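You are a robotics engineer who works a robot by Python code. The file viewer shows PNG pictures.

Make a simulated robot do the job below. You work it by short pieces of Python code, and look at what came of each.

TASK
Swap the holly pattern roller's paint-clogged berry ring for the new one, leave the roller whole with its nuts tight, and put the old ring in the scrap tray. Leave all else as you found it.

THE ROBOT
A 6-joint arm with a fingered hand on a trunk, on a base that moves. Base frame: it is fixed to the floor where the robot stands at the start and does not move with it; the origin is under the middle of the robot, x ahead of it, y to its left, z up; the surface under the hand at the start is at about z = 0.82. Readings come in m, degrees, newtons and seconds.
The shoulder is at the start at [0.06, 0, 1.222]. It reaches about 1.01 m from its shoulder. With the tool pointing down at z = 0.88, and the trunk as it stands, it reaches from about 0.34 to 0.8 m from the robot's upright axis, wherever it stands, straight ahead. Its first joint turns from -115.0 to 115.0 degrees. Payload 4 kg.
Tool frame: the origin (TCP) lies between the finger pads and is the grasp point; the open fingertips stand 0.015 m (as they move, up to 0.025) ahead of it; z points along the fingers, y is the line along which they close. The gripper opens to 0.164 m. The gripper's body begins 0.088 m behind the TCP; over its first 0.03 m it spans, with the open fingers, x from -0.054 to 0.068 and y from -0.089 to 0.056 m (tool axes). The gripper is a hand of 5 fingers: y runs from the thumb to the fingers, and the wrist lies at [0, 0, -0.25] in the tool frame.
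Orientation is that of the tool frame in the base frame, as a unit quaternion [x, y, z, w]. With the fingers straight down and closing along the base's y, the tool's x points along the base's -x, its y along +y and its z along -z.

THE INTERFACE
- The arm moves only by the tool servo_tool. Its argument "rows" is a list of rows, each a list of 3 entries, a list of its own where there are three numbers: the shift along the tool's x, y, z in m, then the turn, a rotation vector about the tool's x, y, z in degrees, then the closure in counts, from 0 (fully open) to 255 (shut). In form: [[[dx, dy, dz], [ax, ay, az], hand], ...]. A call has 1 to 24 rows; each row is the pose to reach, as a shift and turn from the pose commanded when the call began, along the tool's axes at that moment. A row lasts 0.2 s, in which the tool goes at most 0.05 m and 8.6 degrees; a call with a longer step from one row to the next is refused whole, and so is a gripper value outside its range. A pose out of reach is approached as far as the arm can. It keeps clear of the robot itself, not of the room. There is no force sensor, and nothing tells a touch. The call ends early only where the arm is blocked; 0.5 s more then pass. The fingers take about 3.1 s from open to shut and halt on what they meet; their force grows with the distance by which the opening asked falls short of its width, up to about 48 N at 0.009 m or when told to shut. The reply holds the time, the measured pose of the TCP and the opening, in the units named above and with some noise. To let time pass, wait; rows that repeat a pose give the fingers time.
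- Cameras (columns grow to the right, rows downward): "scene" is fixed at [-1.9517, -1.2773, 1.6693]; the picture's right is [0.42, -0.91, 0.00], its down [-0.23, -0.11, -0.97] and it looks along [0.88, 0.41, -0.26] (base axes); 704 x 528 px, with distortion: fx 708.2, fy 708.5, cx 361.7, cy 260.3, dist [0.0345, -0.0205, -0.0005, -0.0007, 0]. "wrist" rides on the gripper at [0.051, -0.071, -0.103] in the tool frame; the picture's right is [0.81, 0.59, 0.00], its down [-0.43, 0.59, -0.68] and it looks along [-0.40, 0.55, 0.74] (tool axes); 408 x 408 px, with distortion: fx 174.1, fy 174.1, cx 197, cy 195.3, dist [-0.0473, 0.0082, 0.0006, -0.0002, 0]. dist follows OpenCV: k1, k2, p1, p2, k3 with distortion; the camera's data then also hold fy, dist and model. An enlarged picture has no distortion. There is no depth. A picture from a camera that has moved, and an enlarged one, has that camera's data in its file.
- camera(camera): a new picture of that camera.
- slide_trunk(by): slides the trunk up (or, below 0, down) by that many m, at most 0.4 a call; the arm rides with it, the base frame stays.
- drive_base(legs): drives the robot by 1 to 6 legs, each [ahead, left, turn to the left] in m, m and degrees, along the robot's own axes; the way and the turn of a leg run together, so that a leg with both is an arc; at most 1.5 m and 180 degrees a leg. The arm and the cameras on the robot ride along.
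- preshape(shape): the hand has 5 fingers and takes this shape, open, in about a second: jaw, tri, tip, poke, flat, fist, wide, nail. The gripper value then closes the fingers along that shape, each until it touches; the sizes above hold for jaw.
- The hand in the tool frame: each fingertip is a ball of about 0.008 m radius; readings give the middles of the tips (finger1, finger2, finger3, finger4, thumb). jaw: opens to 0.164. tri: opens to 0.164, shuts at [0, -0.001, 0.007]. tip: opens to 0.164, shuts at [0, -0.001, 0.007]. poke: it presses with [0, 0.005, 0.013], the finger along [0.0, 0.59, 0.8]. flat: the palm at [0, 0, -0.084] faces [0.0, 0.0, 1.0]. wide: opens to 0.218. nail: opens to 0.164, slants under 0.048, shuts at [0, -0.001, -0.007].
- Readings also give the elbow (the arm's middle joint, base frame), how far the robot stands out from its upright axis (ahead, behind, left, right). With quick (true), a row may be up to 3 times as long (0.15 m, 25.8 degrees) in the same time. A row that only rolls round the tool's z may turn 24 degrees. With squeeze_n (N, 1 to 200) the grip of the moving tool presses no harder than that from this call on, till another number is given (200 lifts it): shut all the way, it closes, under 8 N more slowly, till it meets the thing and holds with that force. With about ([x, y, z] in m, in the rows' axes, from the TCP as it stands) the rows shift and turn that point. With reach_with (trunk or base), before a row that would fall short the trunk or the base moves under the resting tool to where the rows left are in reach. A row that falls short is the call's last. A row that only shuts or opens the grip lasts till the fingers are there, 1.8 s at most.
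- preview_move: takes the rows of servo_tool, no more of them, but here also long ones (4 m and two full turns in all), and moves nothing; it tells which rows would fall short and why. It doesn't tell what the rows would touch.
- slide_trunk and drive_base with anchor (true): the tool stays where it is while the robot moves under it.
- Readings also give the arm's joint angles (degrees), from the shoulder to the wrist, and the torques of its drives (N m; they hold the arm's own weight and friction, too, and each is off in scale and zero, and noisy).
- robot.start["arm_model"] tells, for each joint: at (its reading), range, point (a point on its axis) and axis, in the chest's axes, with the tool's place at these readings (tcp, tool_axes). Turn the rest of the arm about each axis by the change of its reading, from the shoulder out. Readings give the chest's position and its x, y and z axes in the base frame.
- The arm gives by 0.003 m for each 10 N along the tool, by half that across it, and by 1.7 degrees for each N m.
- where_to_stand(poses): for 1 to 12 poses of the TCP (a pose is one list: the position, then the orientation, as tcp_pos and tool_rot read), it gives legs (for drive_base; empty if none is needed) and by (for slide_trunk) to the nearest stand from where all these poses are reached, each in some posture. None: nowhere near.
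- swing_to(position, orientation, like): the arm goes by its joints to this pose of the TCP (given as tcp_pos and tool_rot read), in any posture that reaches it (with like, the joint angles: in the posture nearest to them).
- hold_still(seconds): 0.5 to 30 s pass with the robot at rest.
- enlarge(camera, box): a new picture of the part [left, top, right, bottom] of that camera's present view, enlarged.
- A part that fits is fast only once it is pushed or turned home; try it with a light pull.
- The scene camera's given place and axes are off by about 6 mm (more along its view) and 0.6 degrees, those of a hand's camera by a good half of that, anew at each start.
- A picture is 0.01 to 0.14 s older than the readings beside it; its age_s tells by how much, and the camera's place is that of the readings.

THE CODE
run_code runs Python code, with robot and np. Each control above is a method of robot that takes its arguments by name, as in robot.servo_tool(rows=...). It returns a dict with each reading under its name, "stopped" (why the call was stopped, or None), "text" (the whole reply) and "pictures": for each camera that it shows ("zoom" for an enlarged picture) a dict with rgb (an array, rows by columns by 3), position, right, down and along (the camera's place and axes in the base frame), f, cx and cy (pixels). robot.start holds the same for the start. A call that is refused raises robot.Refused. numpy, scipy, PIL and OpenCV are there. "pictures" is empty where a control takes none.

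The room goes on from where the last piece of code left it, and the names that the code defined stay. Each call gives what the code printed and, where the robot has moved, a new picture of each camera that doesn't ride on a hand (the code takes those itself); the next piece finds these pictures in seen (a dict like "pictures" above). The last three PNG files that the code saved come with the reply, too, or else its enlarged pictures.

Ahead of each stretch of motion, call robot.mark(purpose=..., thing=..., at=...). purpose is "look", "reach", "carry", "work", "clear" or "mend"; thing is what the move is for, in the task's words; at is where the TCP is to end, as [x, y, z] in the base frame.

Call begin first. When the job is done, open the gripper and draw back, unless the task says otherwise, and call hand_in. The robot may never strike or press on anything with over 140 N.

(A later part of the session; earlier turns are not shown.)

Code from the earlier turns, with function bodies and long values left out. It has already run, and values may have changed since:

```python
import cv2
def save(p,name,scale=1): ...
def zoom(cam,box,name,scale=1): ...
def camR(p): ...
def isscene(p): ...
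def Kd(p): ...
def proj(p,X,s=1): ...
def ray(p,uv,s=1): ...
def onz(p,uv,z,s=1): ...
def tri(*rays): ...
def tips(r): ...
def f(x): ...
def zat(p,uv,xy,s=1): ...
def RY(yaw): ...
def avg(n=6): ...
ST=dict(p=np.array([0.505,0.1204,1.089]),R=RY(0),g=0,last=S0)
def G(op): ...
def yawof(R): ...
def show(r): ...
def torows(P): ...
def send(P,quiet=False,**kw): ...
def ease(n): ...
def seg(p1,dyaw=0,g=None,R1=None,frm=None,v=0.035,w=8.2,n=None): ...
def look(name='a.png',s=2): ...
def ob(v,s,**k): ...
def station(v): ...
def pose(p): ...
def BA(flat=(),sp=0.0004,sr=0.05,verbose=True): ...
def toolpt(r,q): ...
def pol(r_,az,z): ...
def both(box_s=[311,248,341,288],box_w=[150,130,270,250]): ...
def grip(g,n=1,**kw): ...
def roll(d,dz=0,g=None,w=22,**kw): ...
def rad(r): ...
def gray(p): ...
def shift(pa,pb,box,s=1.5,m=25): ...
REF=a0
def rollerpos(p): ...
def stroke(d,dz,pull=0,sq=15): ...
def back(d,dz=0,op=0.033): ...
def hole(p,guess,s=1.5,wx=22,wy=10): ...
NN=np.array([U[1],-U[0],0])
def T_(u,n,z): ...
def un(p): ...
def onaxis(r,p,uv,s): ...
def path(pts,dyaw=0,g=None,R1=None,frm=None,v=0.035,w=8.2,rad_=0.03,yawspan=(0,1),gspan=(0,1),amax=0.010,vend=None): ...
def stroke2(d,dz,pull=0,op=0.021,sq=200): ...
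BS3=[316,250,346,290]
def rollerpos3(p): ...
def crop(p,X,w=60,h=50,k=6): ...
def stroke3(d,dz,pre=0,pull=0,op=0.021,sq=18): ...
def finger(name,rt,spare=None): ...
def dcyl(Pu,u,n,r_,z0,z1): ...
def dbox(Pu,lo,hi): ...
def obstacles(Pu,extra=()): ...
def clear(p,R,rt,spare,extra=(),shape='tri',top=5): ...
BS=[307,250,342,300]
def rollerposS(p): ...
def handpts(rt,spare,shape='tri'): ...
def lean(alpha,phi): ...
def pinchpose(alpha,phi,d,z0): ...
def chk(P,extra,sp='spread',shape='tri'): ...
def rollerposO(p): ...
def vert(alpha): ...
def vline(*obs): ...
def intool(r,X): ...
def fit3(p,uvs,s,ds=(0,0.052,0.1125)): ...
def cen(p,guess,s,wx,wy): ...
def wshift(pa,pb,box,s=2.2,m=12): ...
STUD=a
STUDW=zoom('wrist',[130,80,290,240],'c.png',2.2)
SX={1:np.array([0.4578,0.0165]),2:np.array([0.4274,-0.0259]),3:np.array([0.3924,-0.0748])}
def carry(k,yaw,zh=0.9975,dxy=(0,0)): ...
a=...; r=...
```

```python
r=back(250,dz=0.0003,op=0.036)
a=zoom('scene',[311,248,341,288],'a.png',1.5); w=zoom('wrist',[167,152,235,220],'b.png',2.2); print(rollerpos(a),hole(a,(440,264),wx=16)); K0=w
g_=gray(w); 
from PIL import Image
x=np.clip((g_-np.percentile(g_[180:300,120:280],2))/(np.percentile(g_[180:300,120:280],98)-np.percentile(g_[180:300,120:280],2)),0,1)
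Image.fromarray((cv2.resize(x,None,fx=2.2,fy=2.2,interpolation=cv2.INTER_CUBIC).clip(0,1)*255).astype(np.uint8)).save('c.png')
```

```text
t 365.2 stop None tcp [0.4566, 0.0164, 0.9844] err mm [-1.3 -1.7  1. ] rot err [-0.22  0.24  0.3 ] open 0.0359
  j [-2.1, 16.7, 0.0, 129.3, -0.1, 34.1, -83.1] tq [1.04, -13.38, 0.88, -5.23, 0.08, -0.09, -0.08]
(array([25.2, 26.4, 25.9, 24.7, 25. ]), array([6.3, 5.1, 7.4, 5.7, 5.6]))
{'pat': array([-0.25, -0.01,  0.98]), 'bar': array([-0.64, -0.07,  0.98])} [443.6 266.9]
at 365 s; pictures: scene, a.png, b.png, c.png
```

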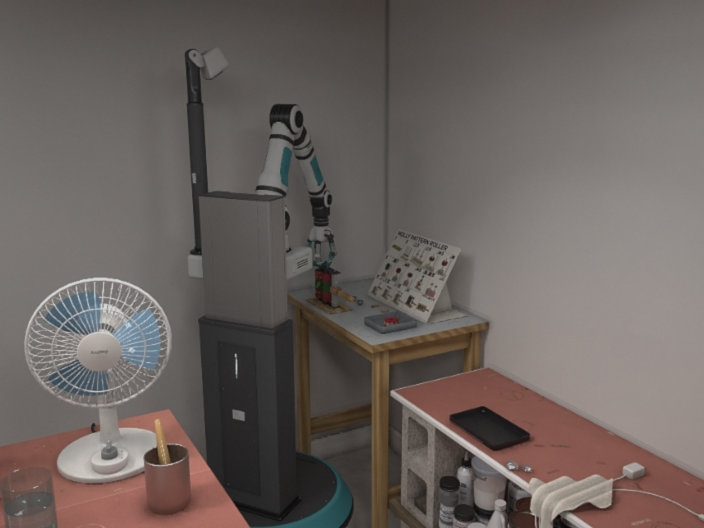

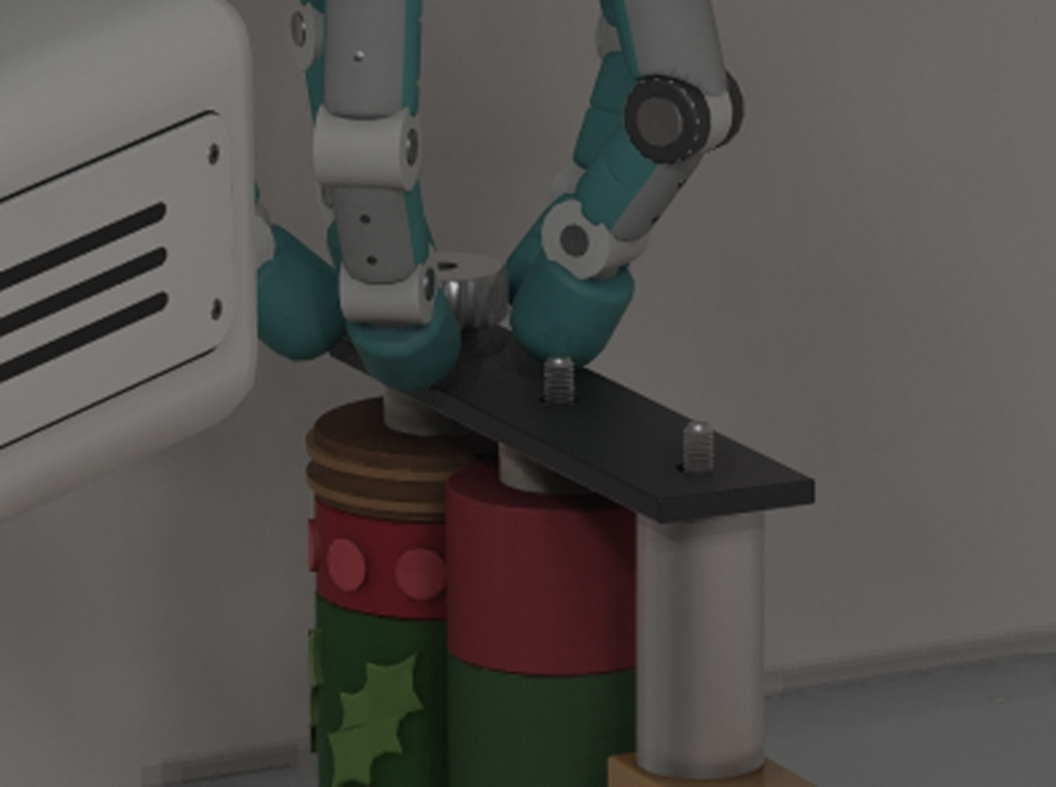

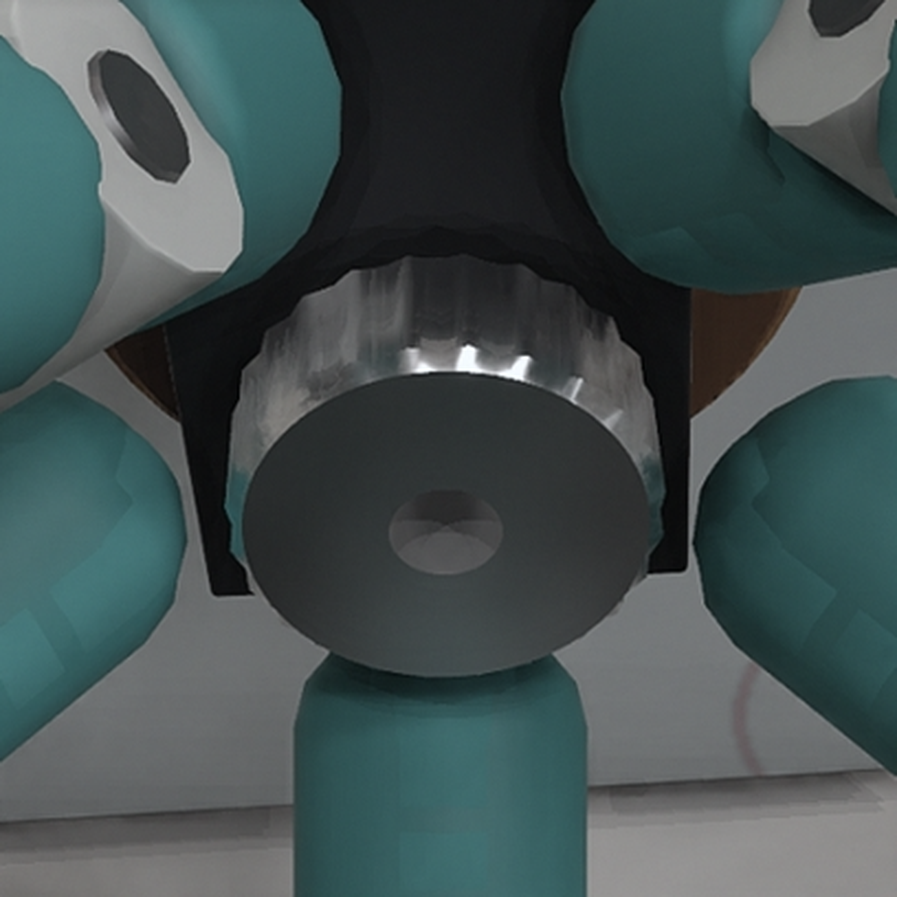

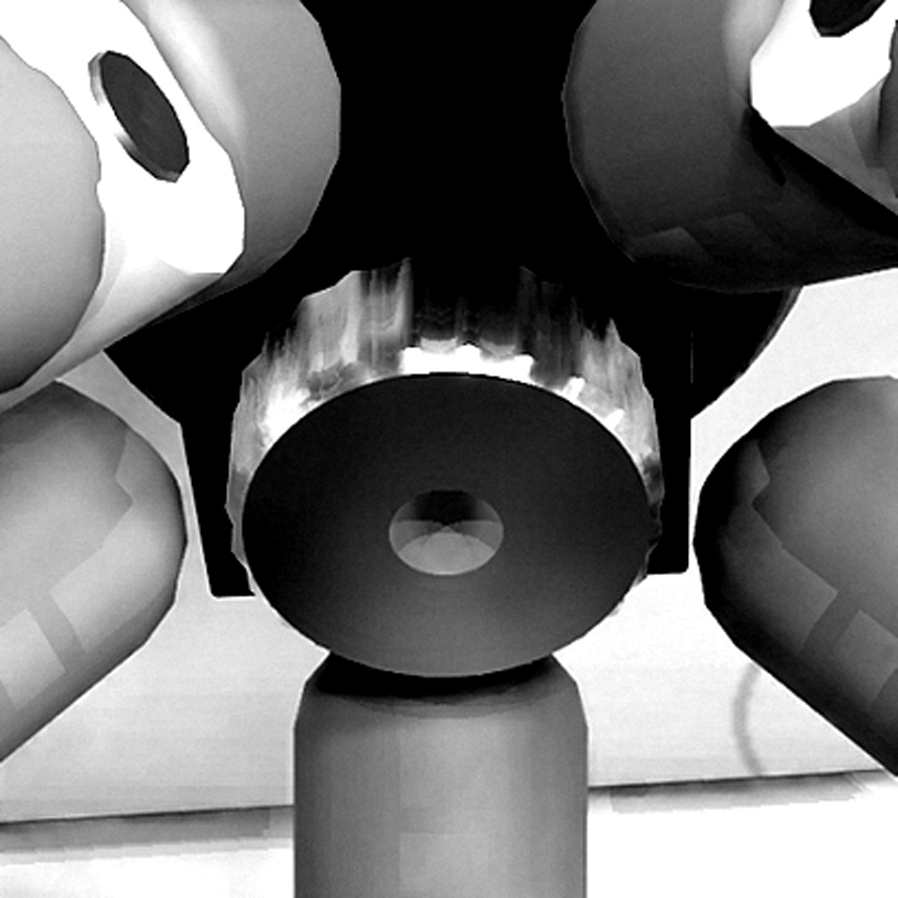

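```python
f=(ST['p']+[0,0,-0.0003],ST['R'],ST['g'])
P=[(f[0],f[1],G(0.015))]; P+=seg(f[0]+[0,0,-0.0002],dyaw=-150,w=16,frm=P[-1])
r=send(P,squeeze_n=30); print(rad(r), r['fingertips'])
a=zoom('scene',[311,248,341,288],'a.png',1.5); w=zoom('wrist',[167,152,235,220],'b.png',2.2); print(rollerpos(a),hole(a,(440,264),wx=16)); K1=w
```

```text
t 368.1 stop None tcp [0.4589, 0.0157, 0.9839] err mm [ 1.  -2.4  1. ] rot err [-0.2  -0.16  0.18] open 0.0227
  j [-2.3, 16.5, 0.0, 129.5, -0.3, 33.7, 67.4] tq [2.05, -14.52, 0.66, -5.65, 0.03, 0.46, 0.02]
(array([14.8, 15.9, 15.8, 15.1, 14.2]), array([4. , 5. , 4.8, 4.2, 4. ])) [[0.0138, -0.0054, 0.004], [0.0104, 0.012, 0.005], [-0.0088, 0.0131, 0.0048], [-0.0139, -0.0059, 0.0042], [0.0002, -0.0142, 0.004]]
{'pat': array([0.14, 0.47, 0.98]), 'bar': array([-0.15, -0.53,  0.98])} [441.5 265.2]
at 368 s; pictures: scene, a.png, b.png
```

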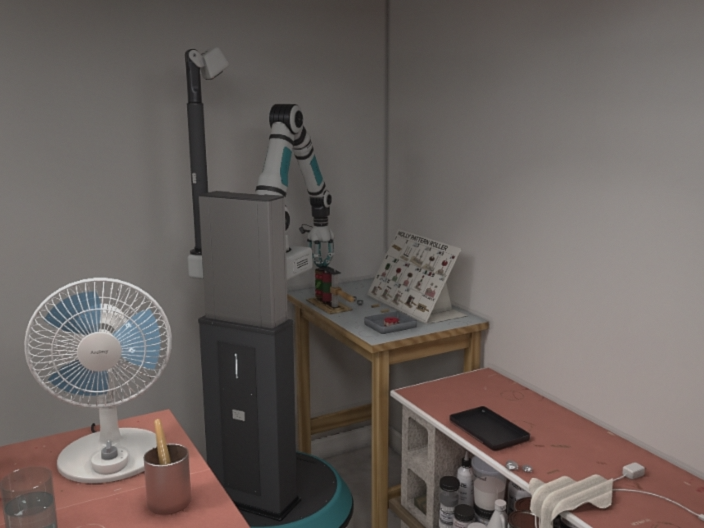

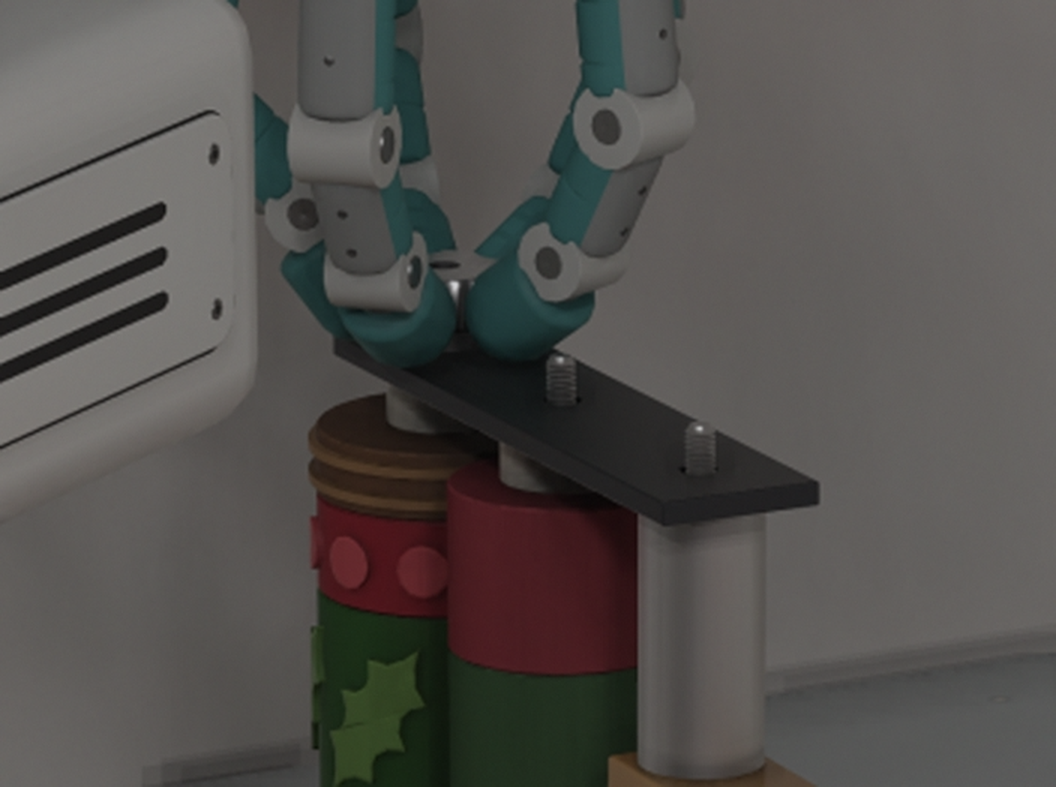

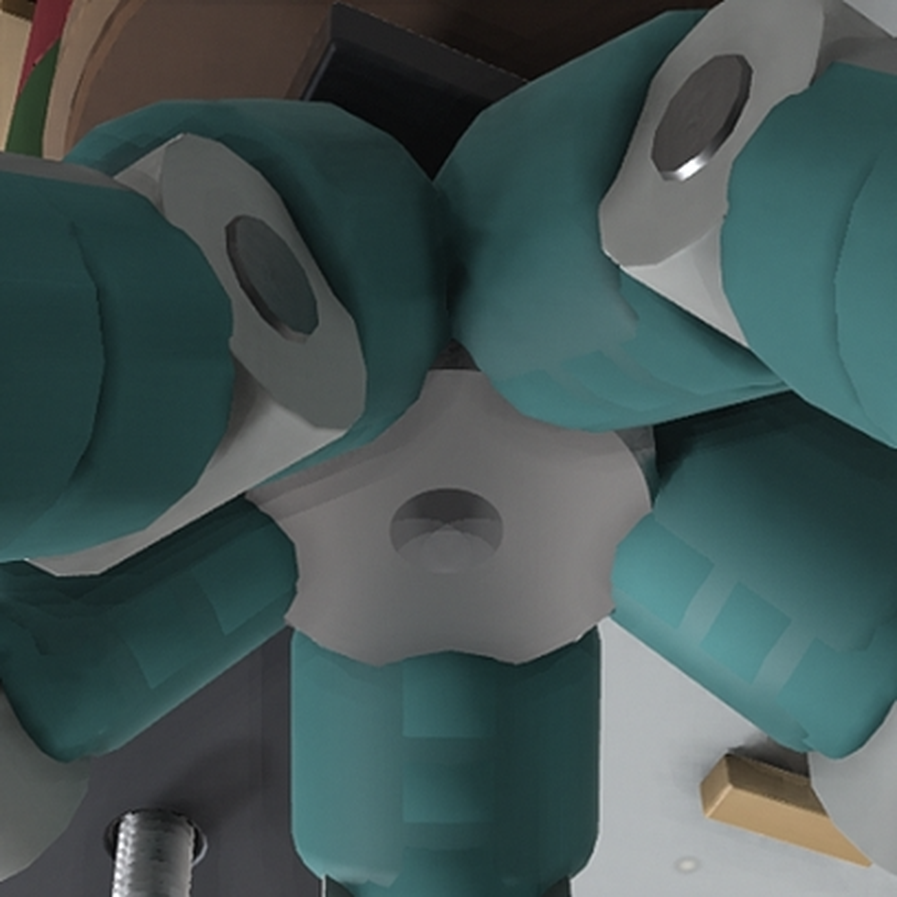

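```python
A0_=zoom('scene',[316,256,328,268],'c.png',1.0)
r=roll(-67.5,w=14); print(rad(r))
a=zoom('scene',[311,248,341,288],'a.png',1.5); w=zoom('wrist',[167,152,235,220],'b.png',2.2); print(rollerpos(a),hole(a,(440,264),wx=16)); K2=w
A1_=zoom('scene',[316,256,328,268],'c.png',1.0)
def sbs(ps,X,name,w=22,h=18,k=10,gain=1.8):
    im=np.hstack([crop(p_,X,w*3,h*3,k//3+1) for p_ in ps]); Image.fromarray(np.clip(im.astype(float)*gain,0,255).astype(np.uint8)).save(name)
sbs([A0_,A1_],np.r_[SX[1],0.978],'c.png')
```

```text
t 370.0 stop None tcp [0.4577, 0.0165, 0.9835] err mm [-0.2 -1.6  0.6] rot err [-0.11  0.04  0.15] open 0.0223
  j [-2.3, 16.7, 0.0, 129.3, -0.1, 33.9, 134.7] tq [1.35, -15.18, 0.67, -5.8, 0.21, 0.36, 0.14]
(array([14.9, 15.7, 16.7, 15.1, 13. ]), array([2.8, 3.2, 3.8, 4.6, 3.4]))
{'pat': array([-0.09,  0.56,  0.97]), 'bar': array([-1.44, -0.6 ,  0.98])} [433.9 268.9]
at 370 s; pictures: scene, a.png, b.png, c.png
```

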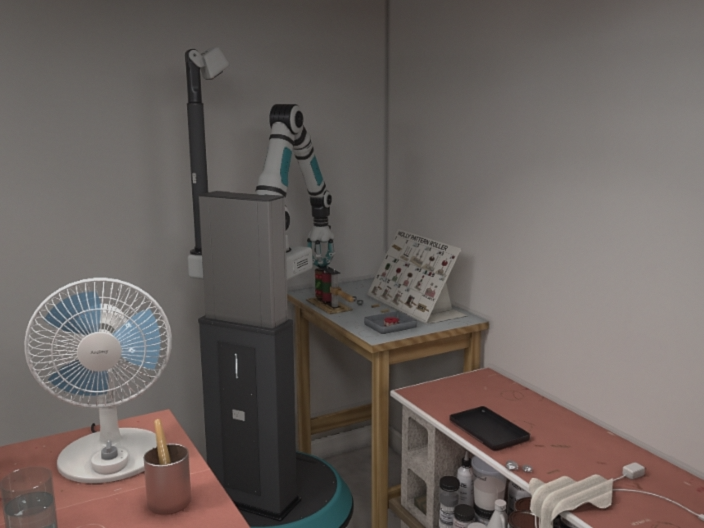

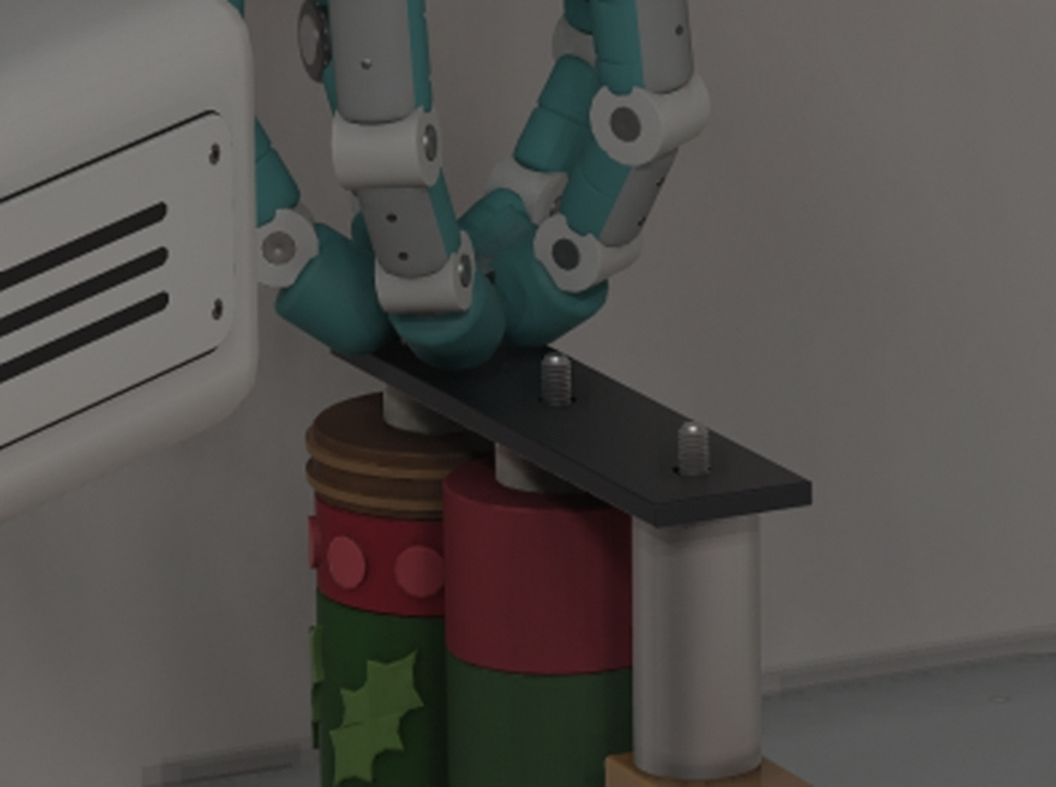

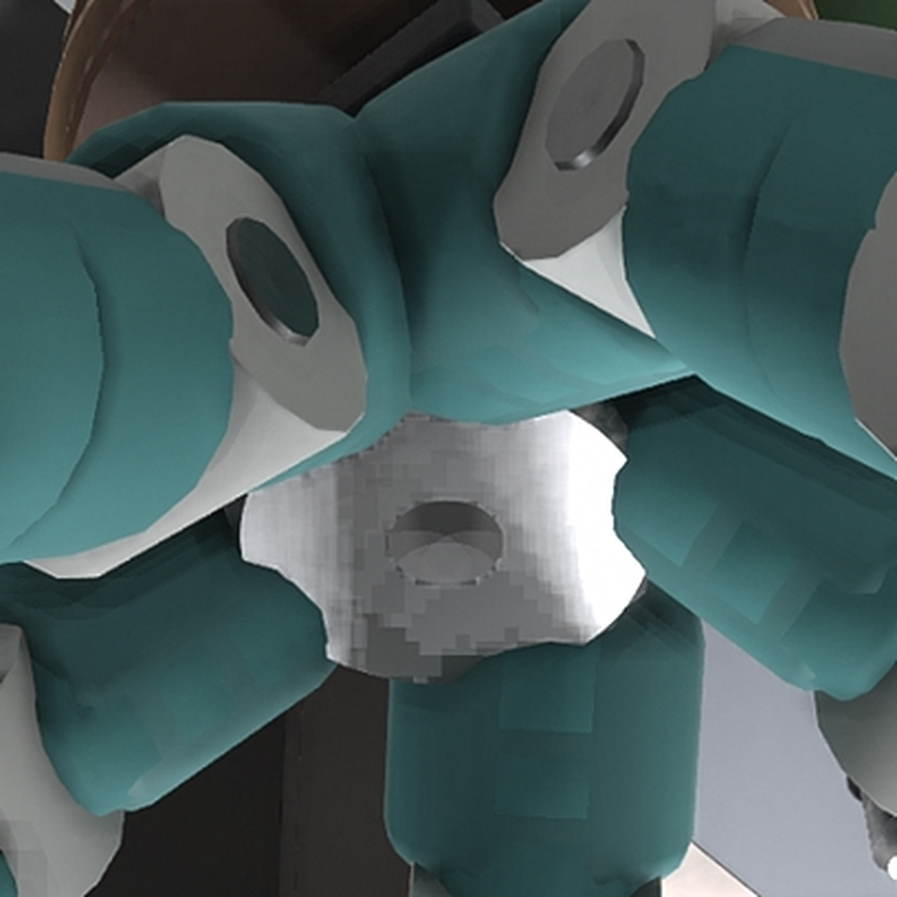

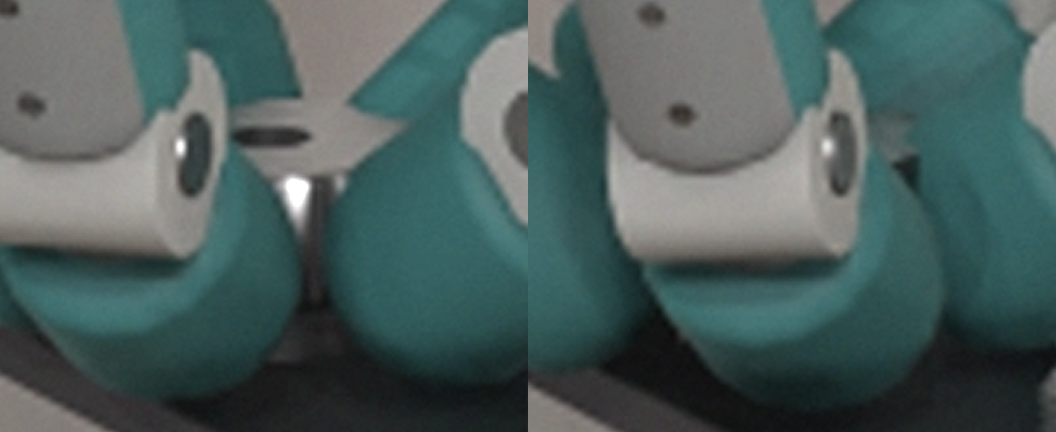

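```python
print(r['fingertips'])
def ang(r):
    f=np.array(r['fingertips']); return np.round((np.degrees(np.arctan2(f[:,1],f[:,0]))-np.array([-18,54,126,198,270])+180)%360-180,1)
print(ang(r))
r=roll(-15,w=8); print(rad(r),ang(r))
a=zoom('scene',[311,248,341,288],'a.png',1.5); w=zoom('wrist',[167,152,235,220],'b.png',2.2); print(rollerpos(a)); K3=w
```

```text
[[0.0095, -0.0115, 0.0028], [0.0142, 0.0068, 0.0032], [-0.0031, 0.0164, 0.0038], [-0.0151, 0.0, 0.0046], [0.0009, -0.013, 0.0034]]
[-32.4 -28.4 -25.3 -18.    4. ]
t 371.0 stop None tcp [0.4567, 0.0147, 0.9911] err mm [-1.2 -3.4  8.2] rot err [-0.26  0.01  0.01] open 0.0199
  j [-2.1, 16.0, 0.0, 129.3, -0.2, 34.7, 149.8] tq [0.52, -8.63, 0.65, -4.03, 0.35, -0.81, -0.14]
(array([16. , 10.8, 12.8, 12.6, 19.2]), array([0.1, 1.4, 3.6, 3.6, 5.6])) [63.5 44.5 33.9 18.   0. ]
{'pat': array([5.1 , 3.07, 0.87]), 'bar': array([7.53, 1.2 , 0.95])}
at 371 s; pictures: scene, a.png, b.png
```

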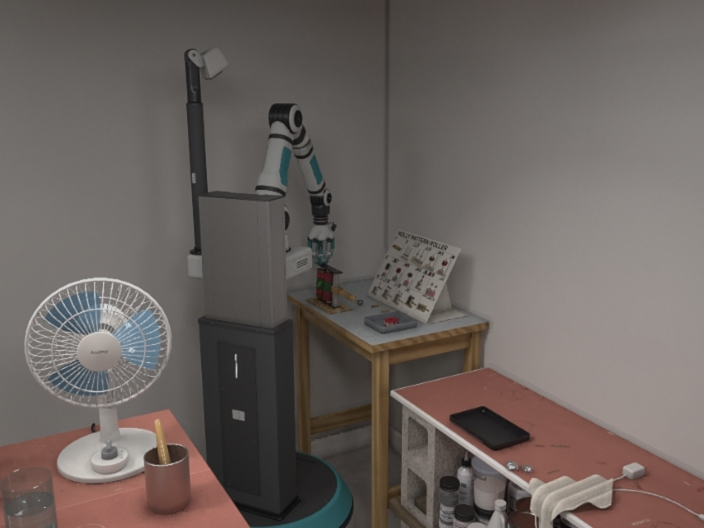

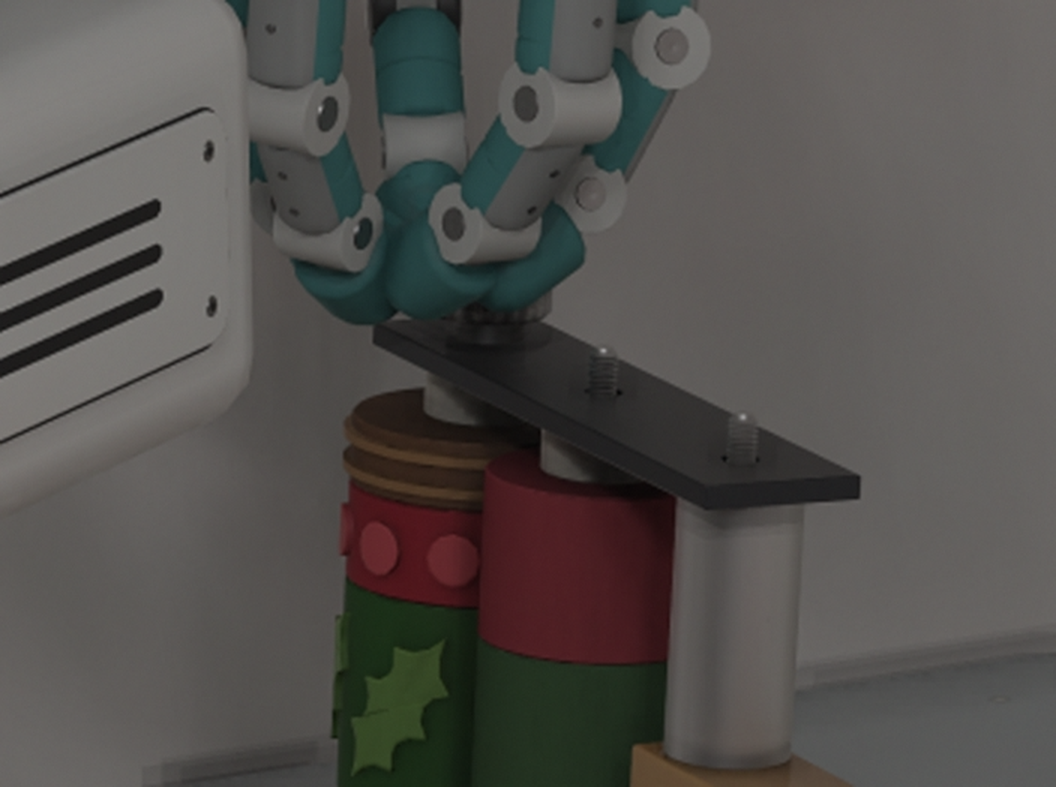

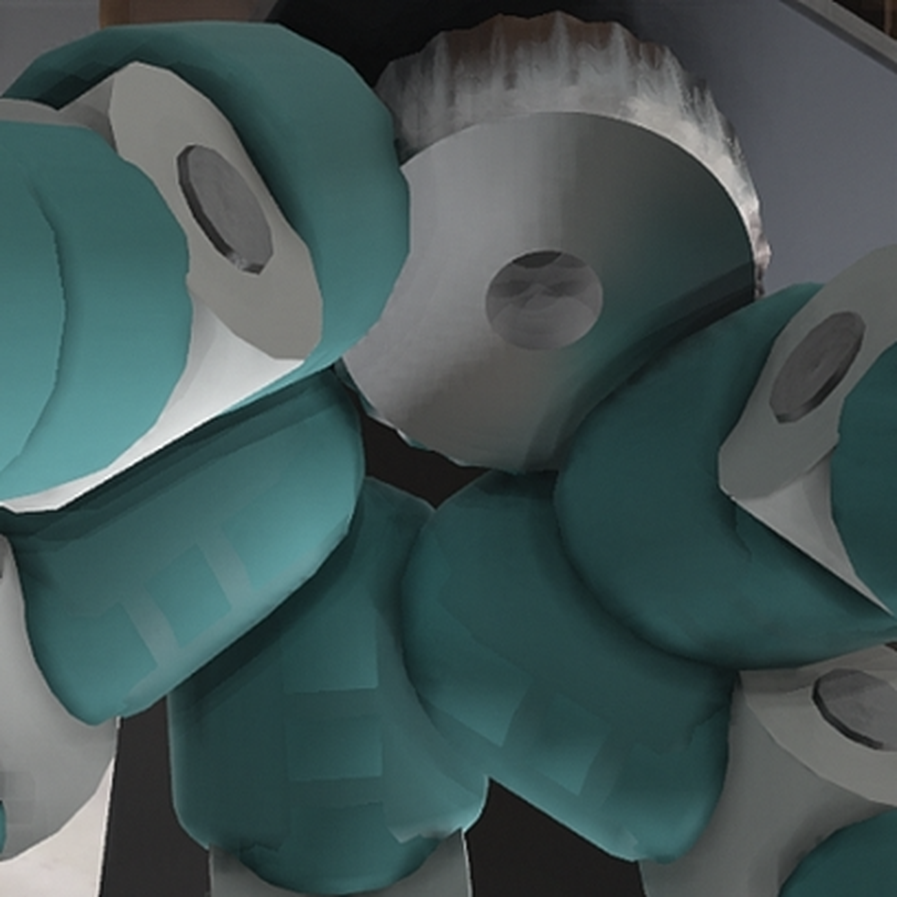

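```python
a=zoom('scene',[302,280,352,318],'a.png',1.5); w=look('b.png'); print(r['fingertips'], r['robot x, y, heading'], r['chest position'])
save(BS3 if 'BS3' in globals() and isinstance(BS3,dict) else REF,'c.png',1.5); print(BS3 if not isinstance(BS3,dict) else 'pic', BS if not isinstance(BS,dict) else 'pic')
```

```text
[[0.0112, 0.0114, 0.0001], [-0.0016, 0.0107, 0.0014], [-0.012, 0.0044, 0.0036], [-0.0102, -0.0074, 0.0036], [0.0, -0.0192, 0.0056]] [-0.0, -0.0027, 0.1] [0.001, 0.0018, 1.2219]
[316, 250, 346, 290] [307, 250, 342, 300]
at 371 s; pictures: a.png, b.png, c.png
```

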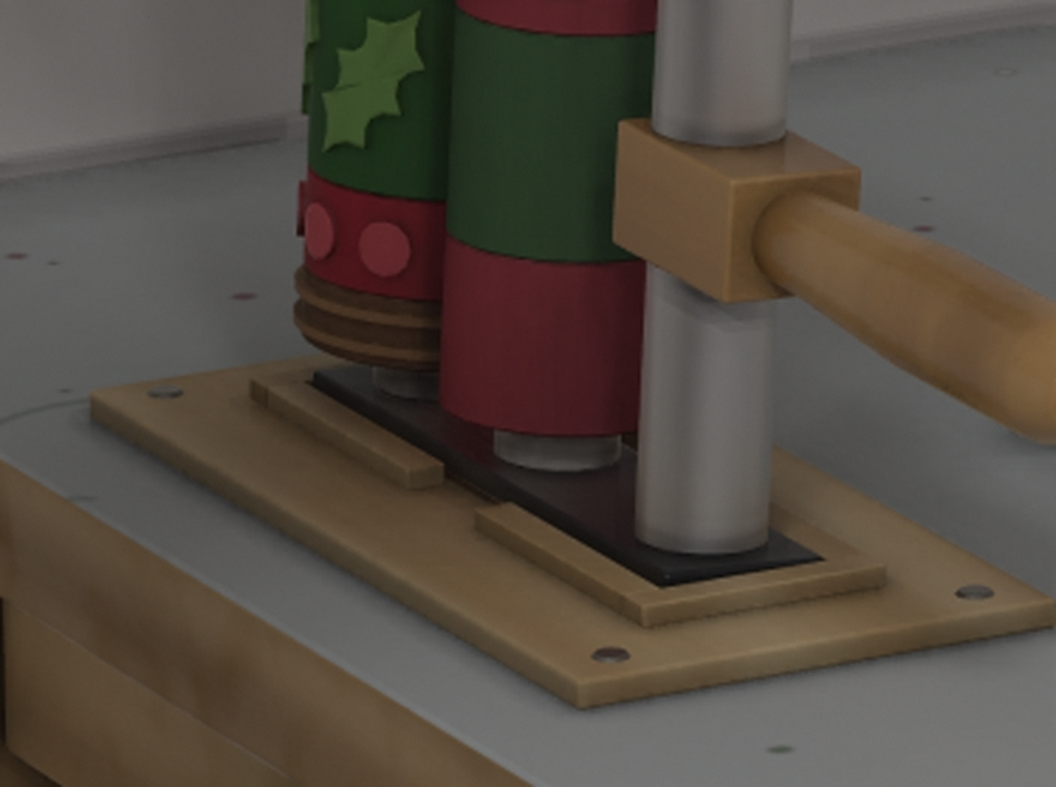

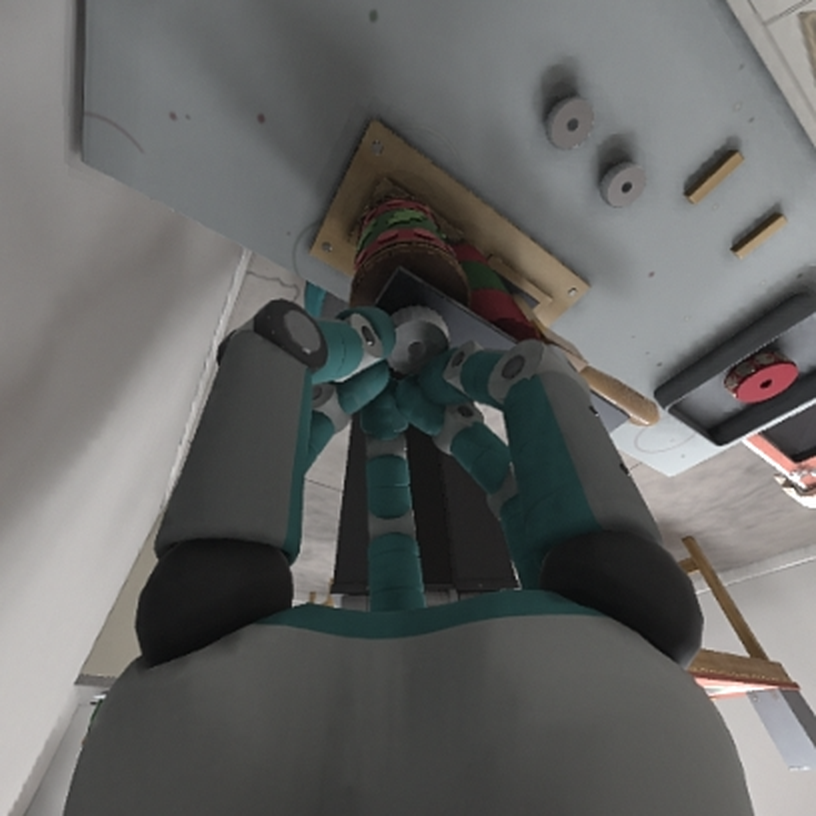

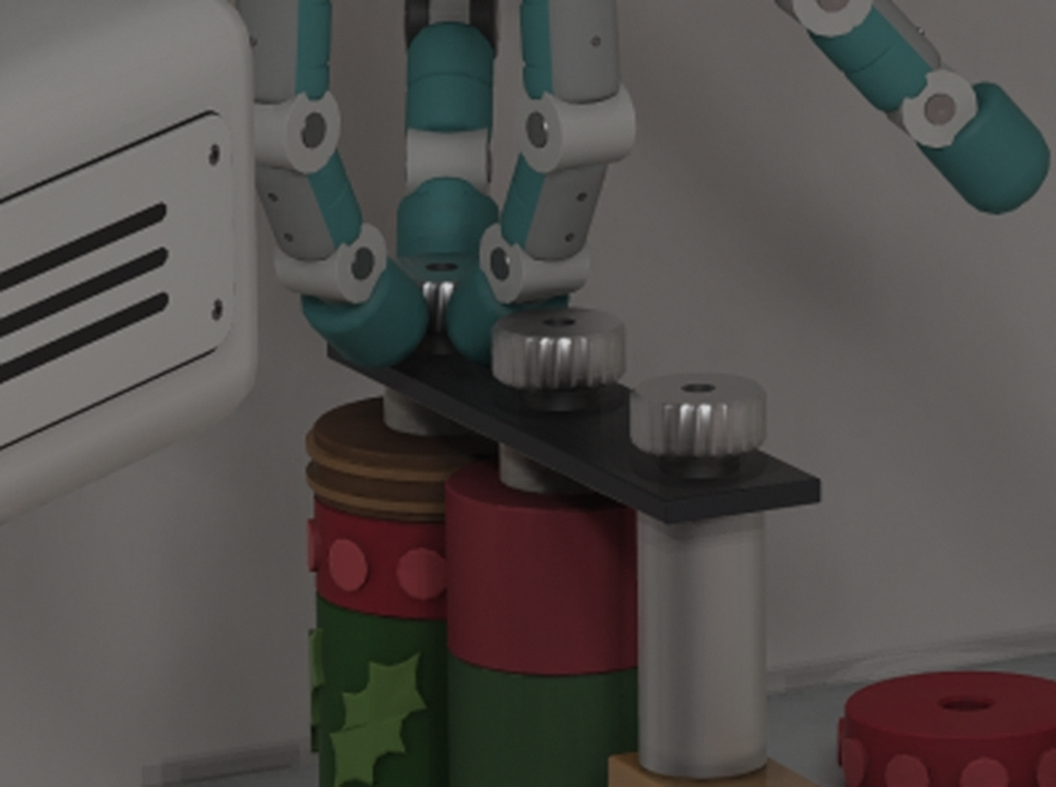

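```python
robot.mark(purpose='mend',thing='pattern roller',at=[0.4505,0.0217,1.006])
q=ST['p'].copy()
pts=[(0.0,0.001),(0.002,0.003),(0.0045,0.005),(0.007,0.007),(0.009,0.009),(0.009,0.012),(0.009,0.016),(0.009,0.020),(0.009,0.024),(0.009,0.026)]
P=[(q-NN*dn+[0,0,dz],ST['R'],G(0.017)) for dn,dz in pts]
r=send(P,squeeze_n=5); print(rad(r),ang(r))
a=zoom('scene',[311,248,341,288],'a.png',1.5); w=zoom('wrist',[150,110,270,230],'b.png',2.2); print(rollerpos(a)); c=zoom('scene',[302,280,352,318],'c.png',1.5)
```

```text
t 373.3 stop None tcp [0.451, 0.0212, 1.009] err mm [ 0.4 -2.1  0.1] rot err [-0.1   0.06  0.01] open 0.0166
  j [-2.9, 12.3, 0.0, 130.3, 0.1, 37.4, 150.3] tq [1.5, -13.54, 0.65, -6.31, 0.19, -0.02, -0.17]
(array([16.7, 16.5, 16.7, 16.6, 16.5]), array([6.4, 6.1, 6.5, 5.6, 6.9])) [ 3.   0.9  4.2  0.7 -1.4]
{'pat': array([5.94, 5.53, 0.12]), 'bar': array([7.53, 7.76, 0.43])}
at 373 s; pictures: scene, a.png, b.png, c.png
```

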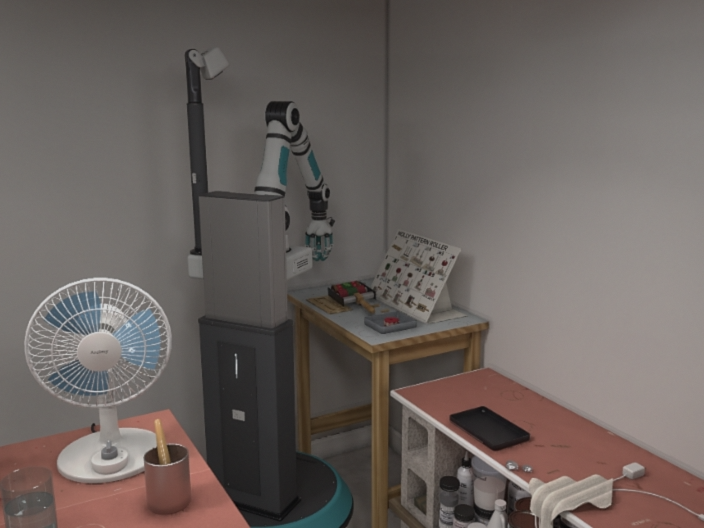

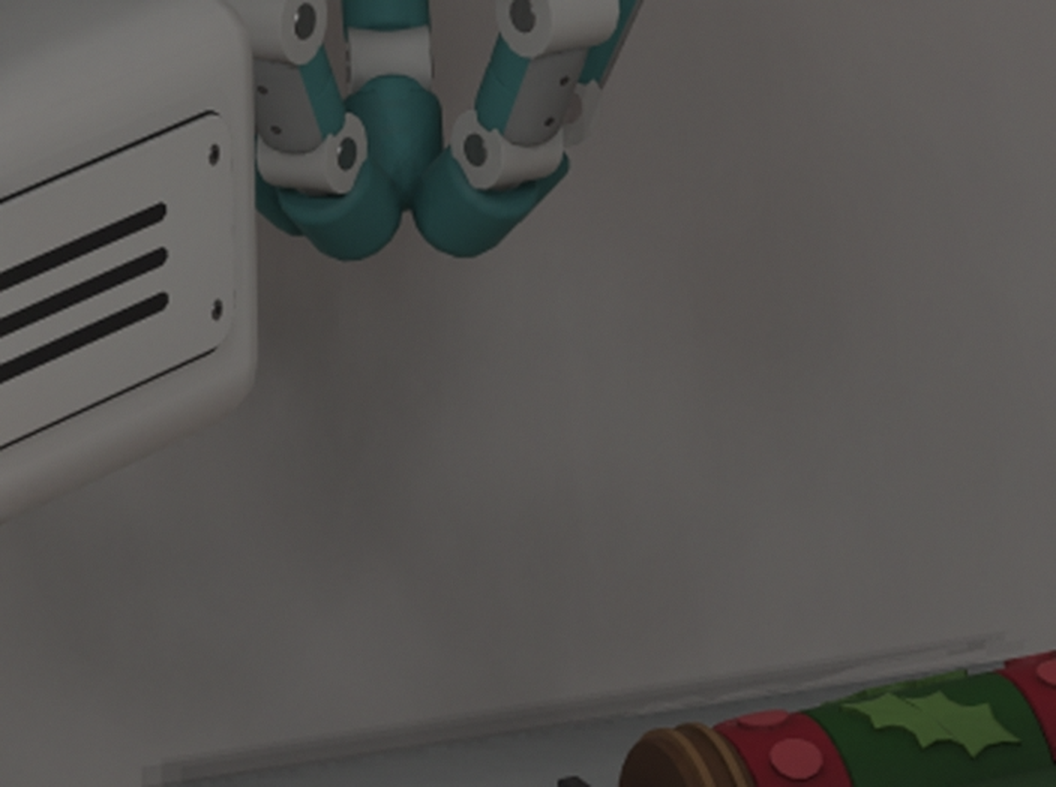

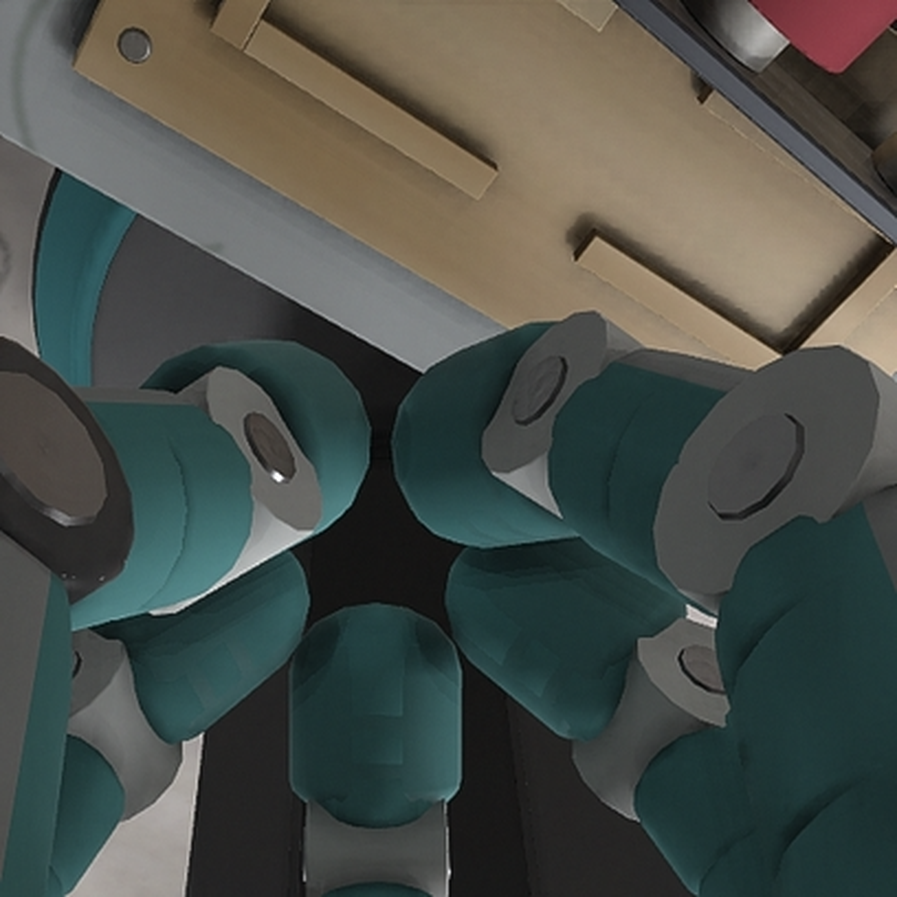

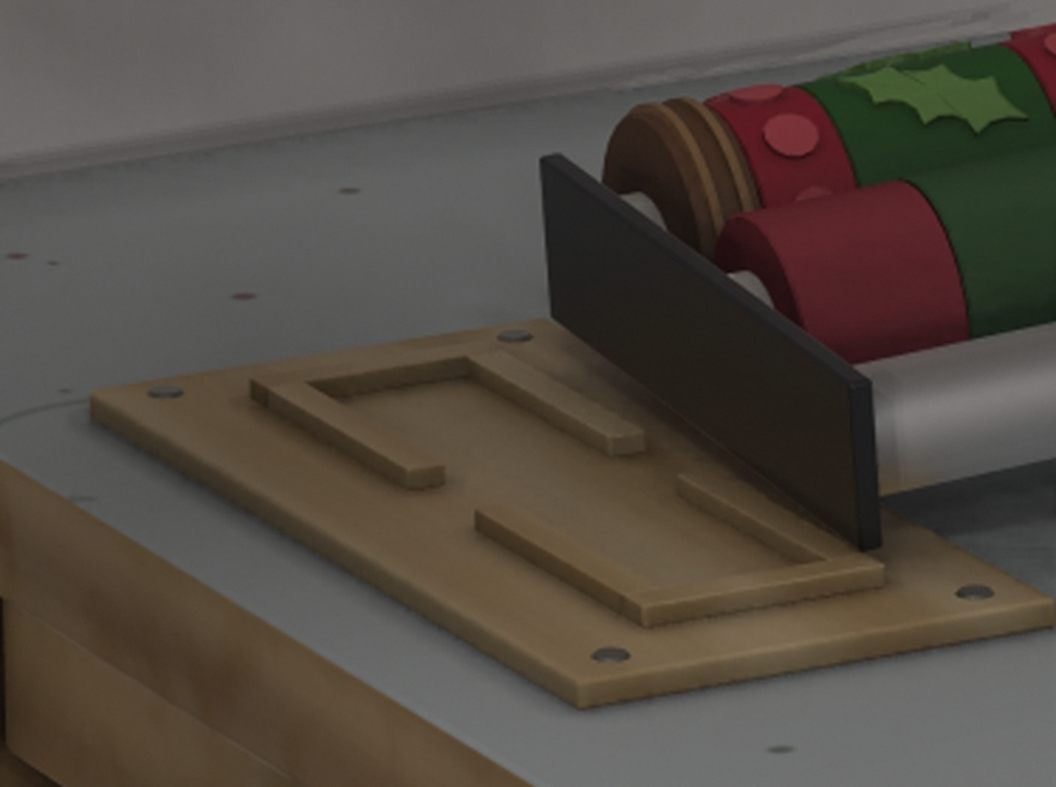

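```python
a=zoom('scene',[315,270,395,330],'a.png',1.5); w=look('b.png',2.2); c=zoom('wrist',[190,10,370,190],'c.png',2.2); FALL=dict(a=a,w=w,c=c,r=r)
```

```text
at 373 s; pictures: a.png, b.png, c.png
```

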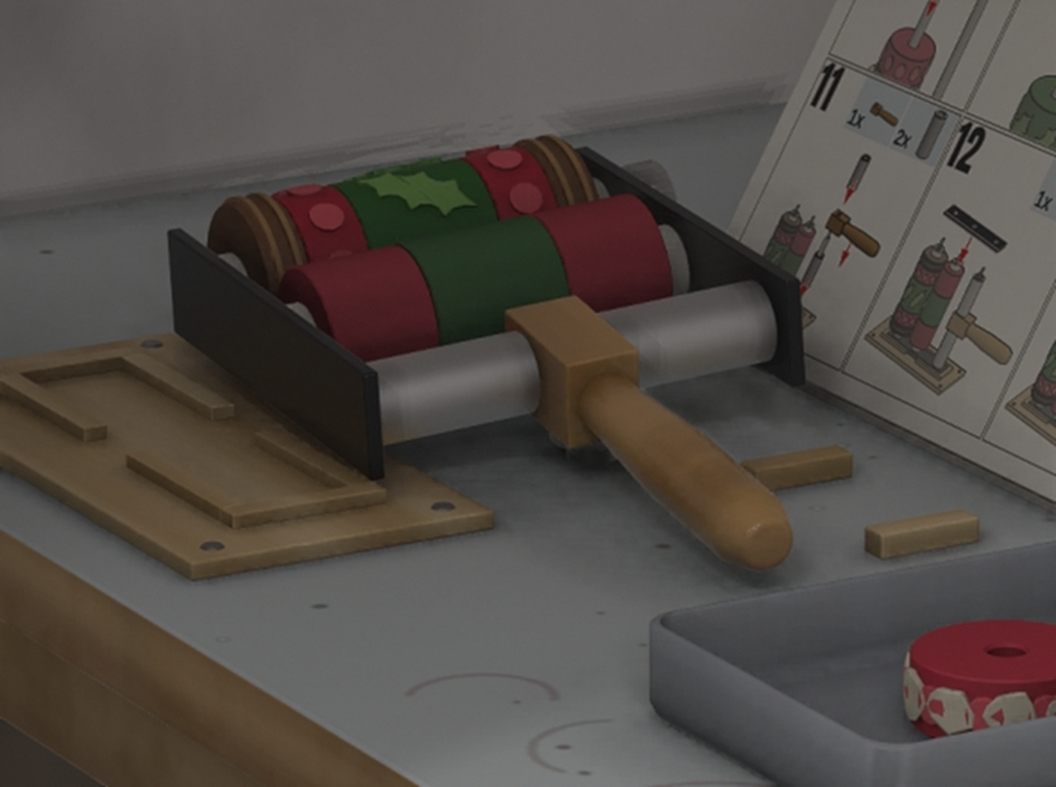

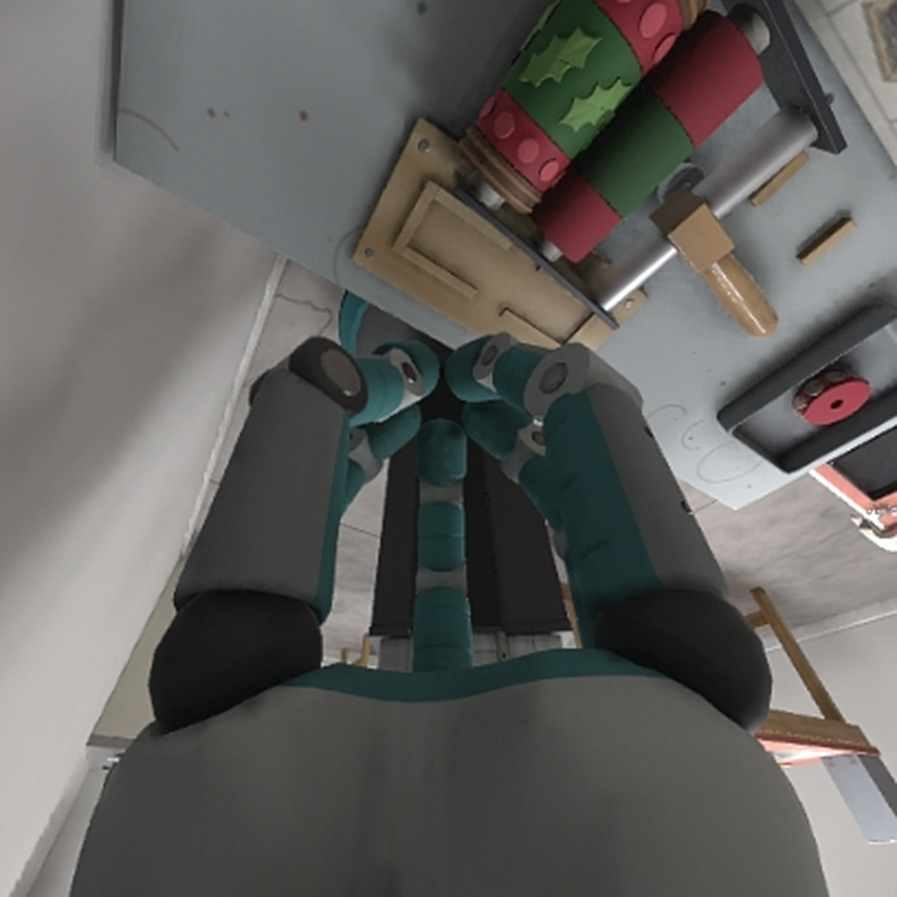

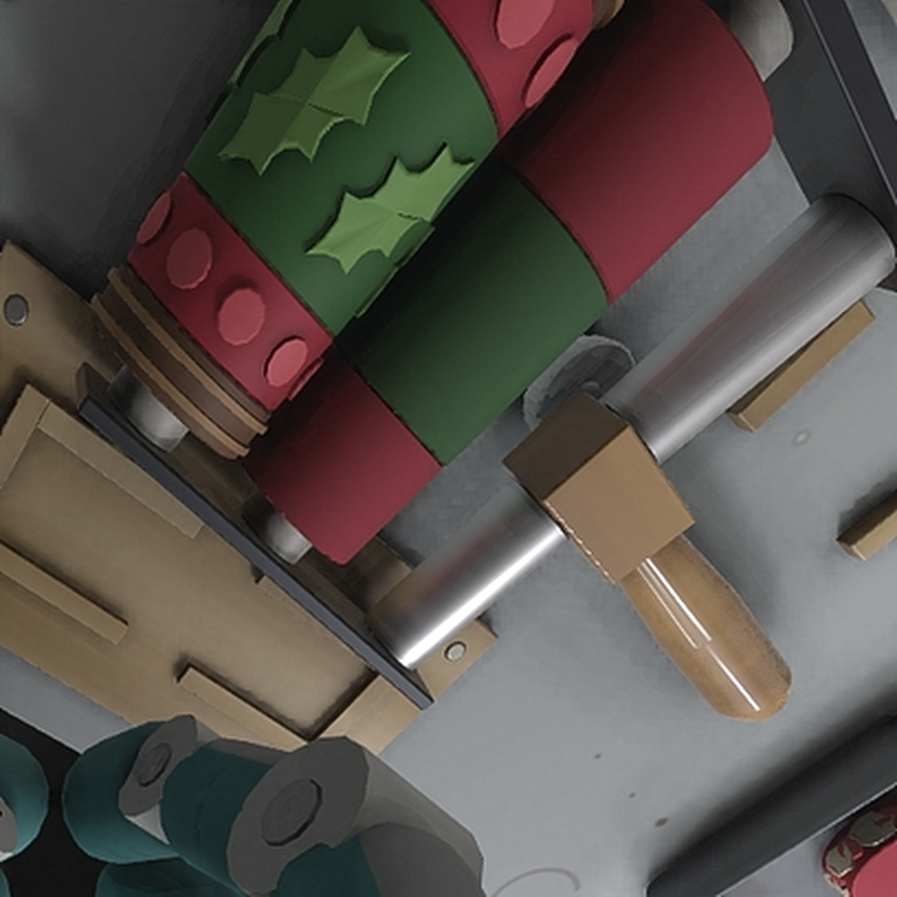

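```python
for us,uw in [((326,335),(153,657)),((475,315),(38,560)),((812,480),(737,78)),((660,499),(814,268))]:
    Xs,e=tri(ray(STUD,us,1.5),ray(STUDW,uw,2.2)); print('bar corner',np.round(un(Xs)*1000,1),e)
c2=zoom('wrist',[290,0,408,118],'a.png',2.2)
c3=zoom('wrist',[180,60,320,200],'b.png',2.2)
s2=zoom('scene',[322,280,362,312],'c.png',1.5)
FALL.update(c2=c2,c3=c3,s2=s2)
```

```text
bar corner [ 19.7 -16.8 967.2] [0.0003, 0.0003]
bar corner [ 19.1  16.7 967.3] [0.0004, 0.0004]
bar corner [-129.8   15.3  967.7] [0.0003, 0.0003]
bar corner [-129.6  -17.8  968.1] [0.0004, 0.0004]
at 373 s; pictures: a.png, b.png, c.png
```

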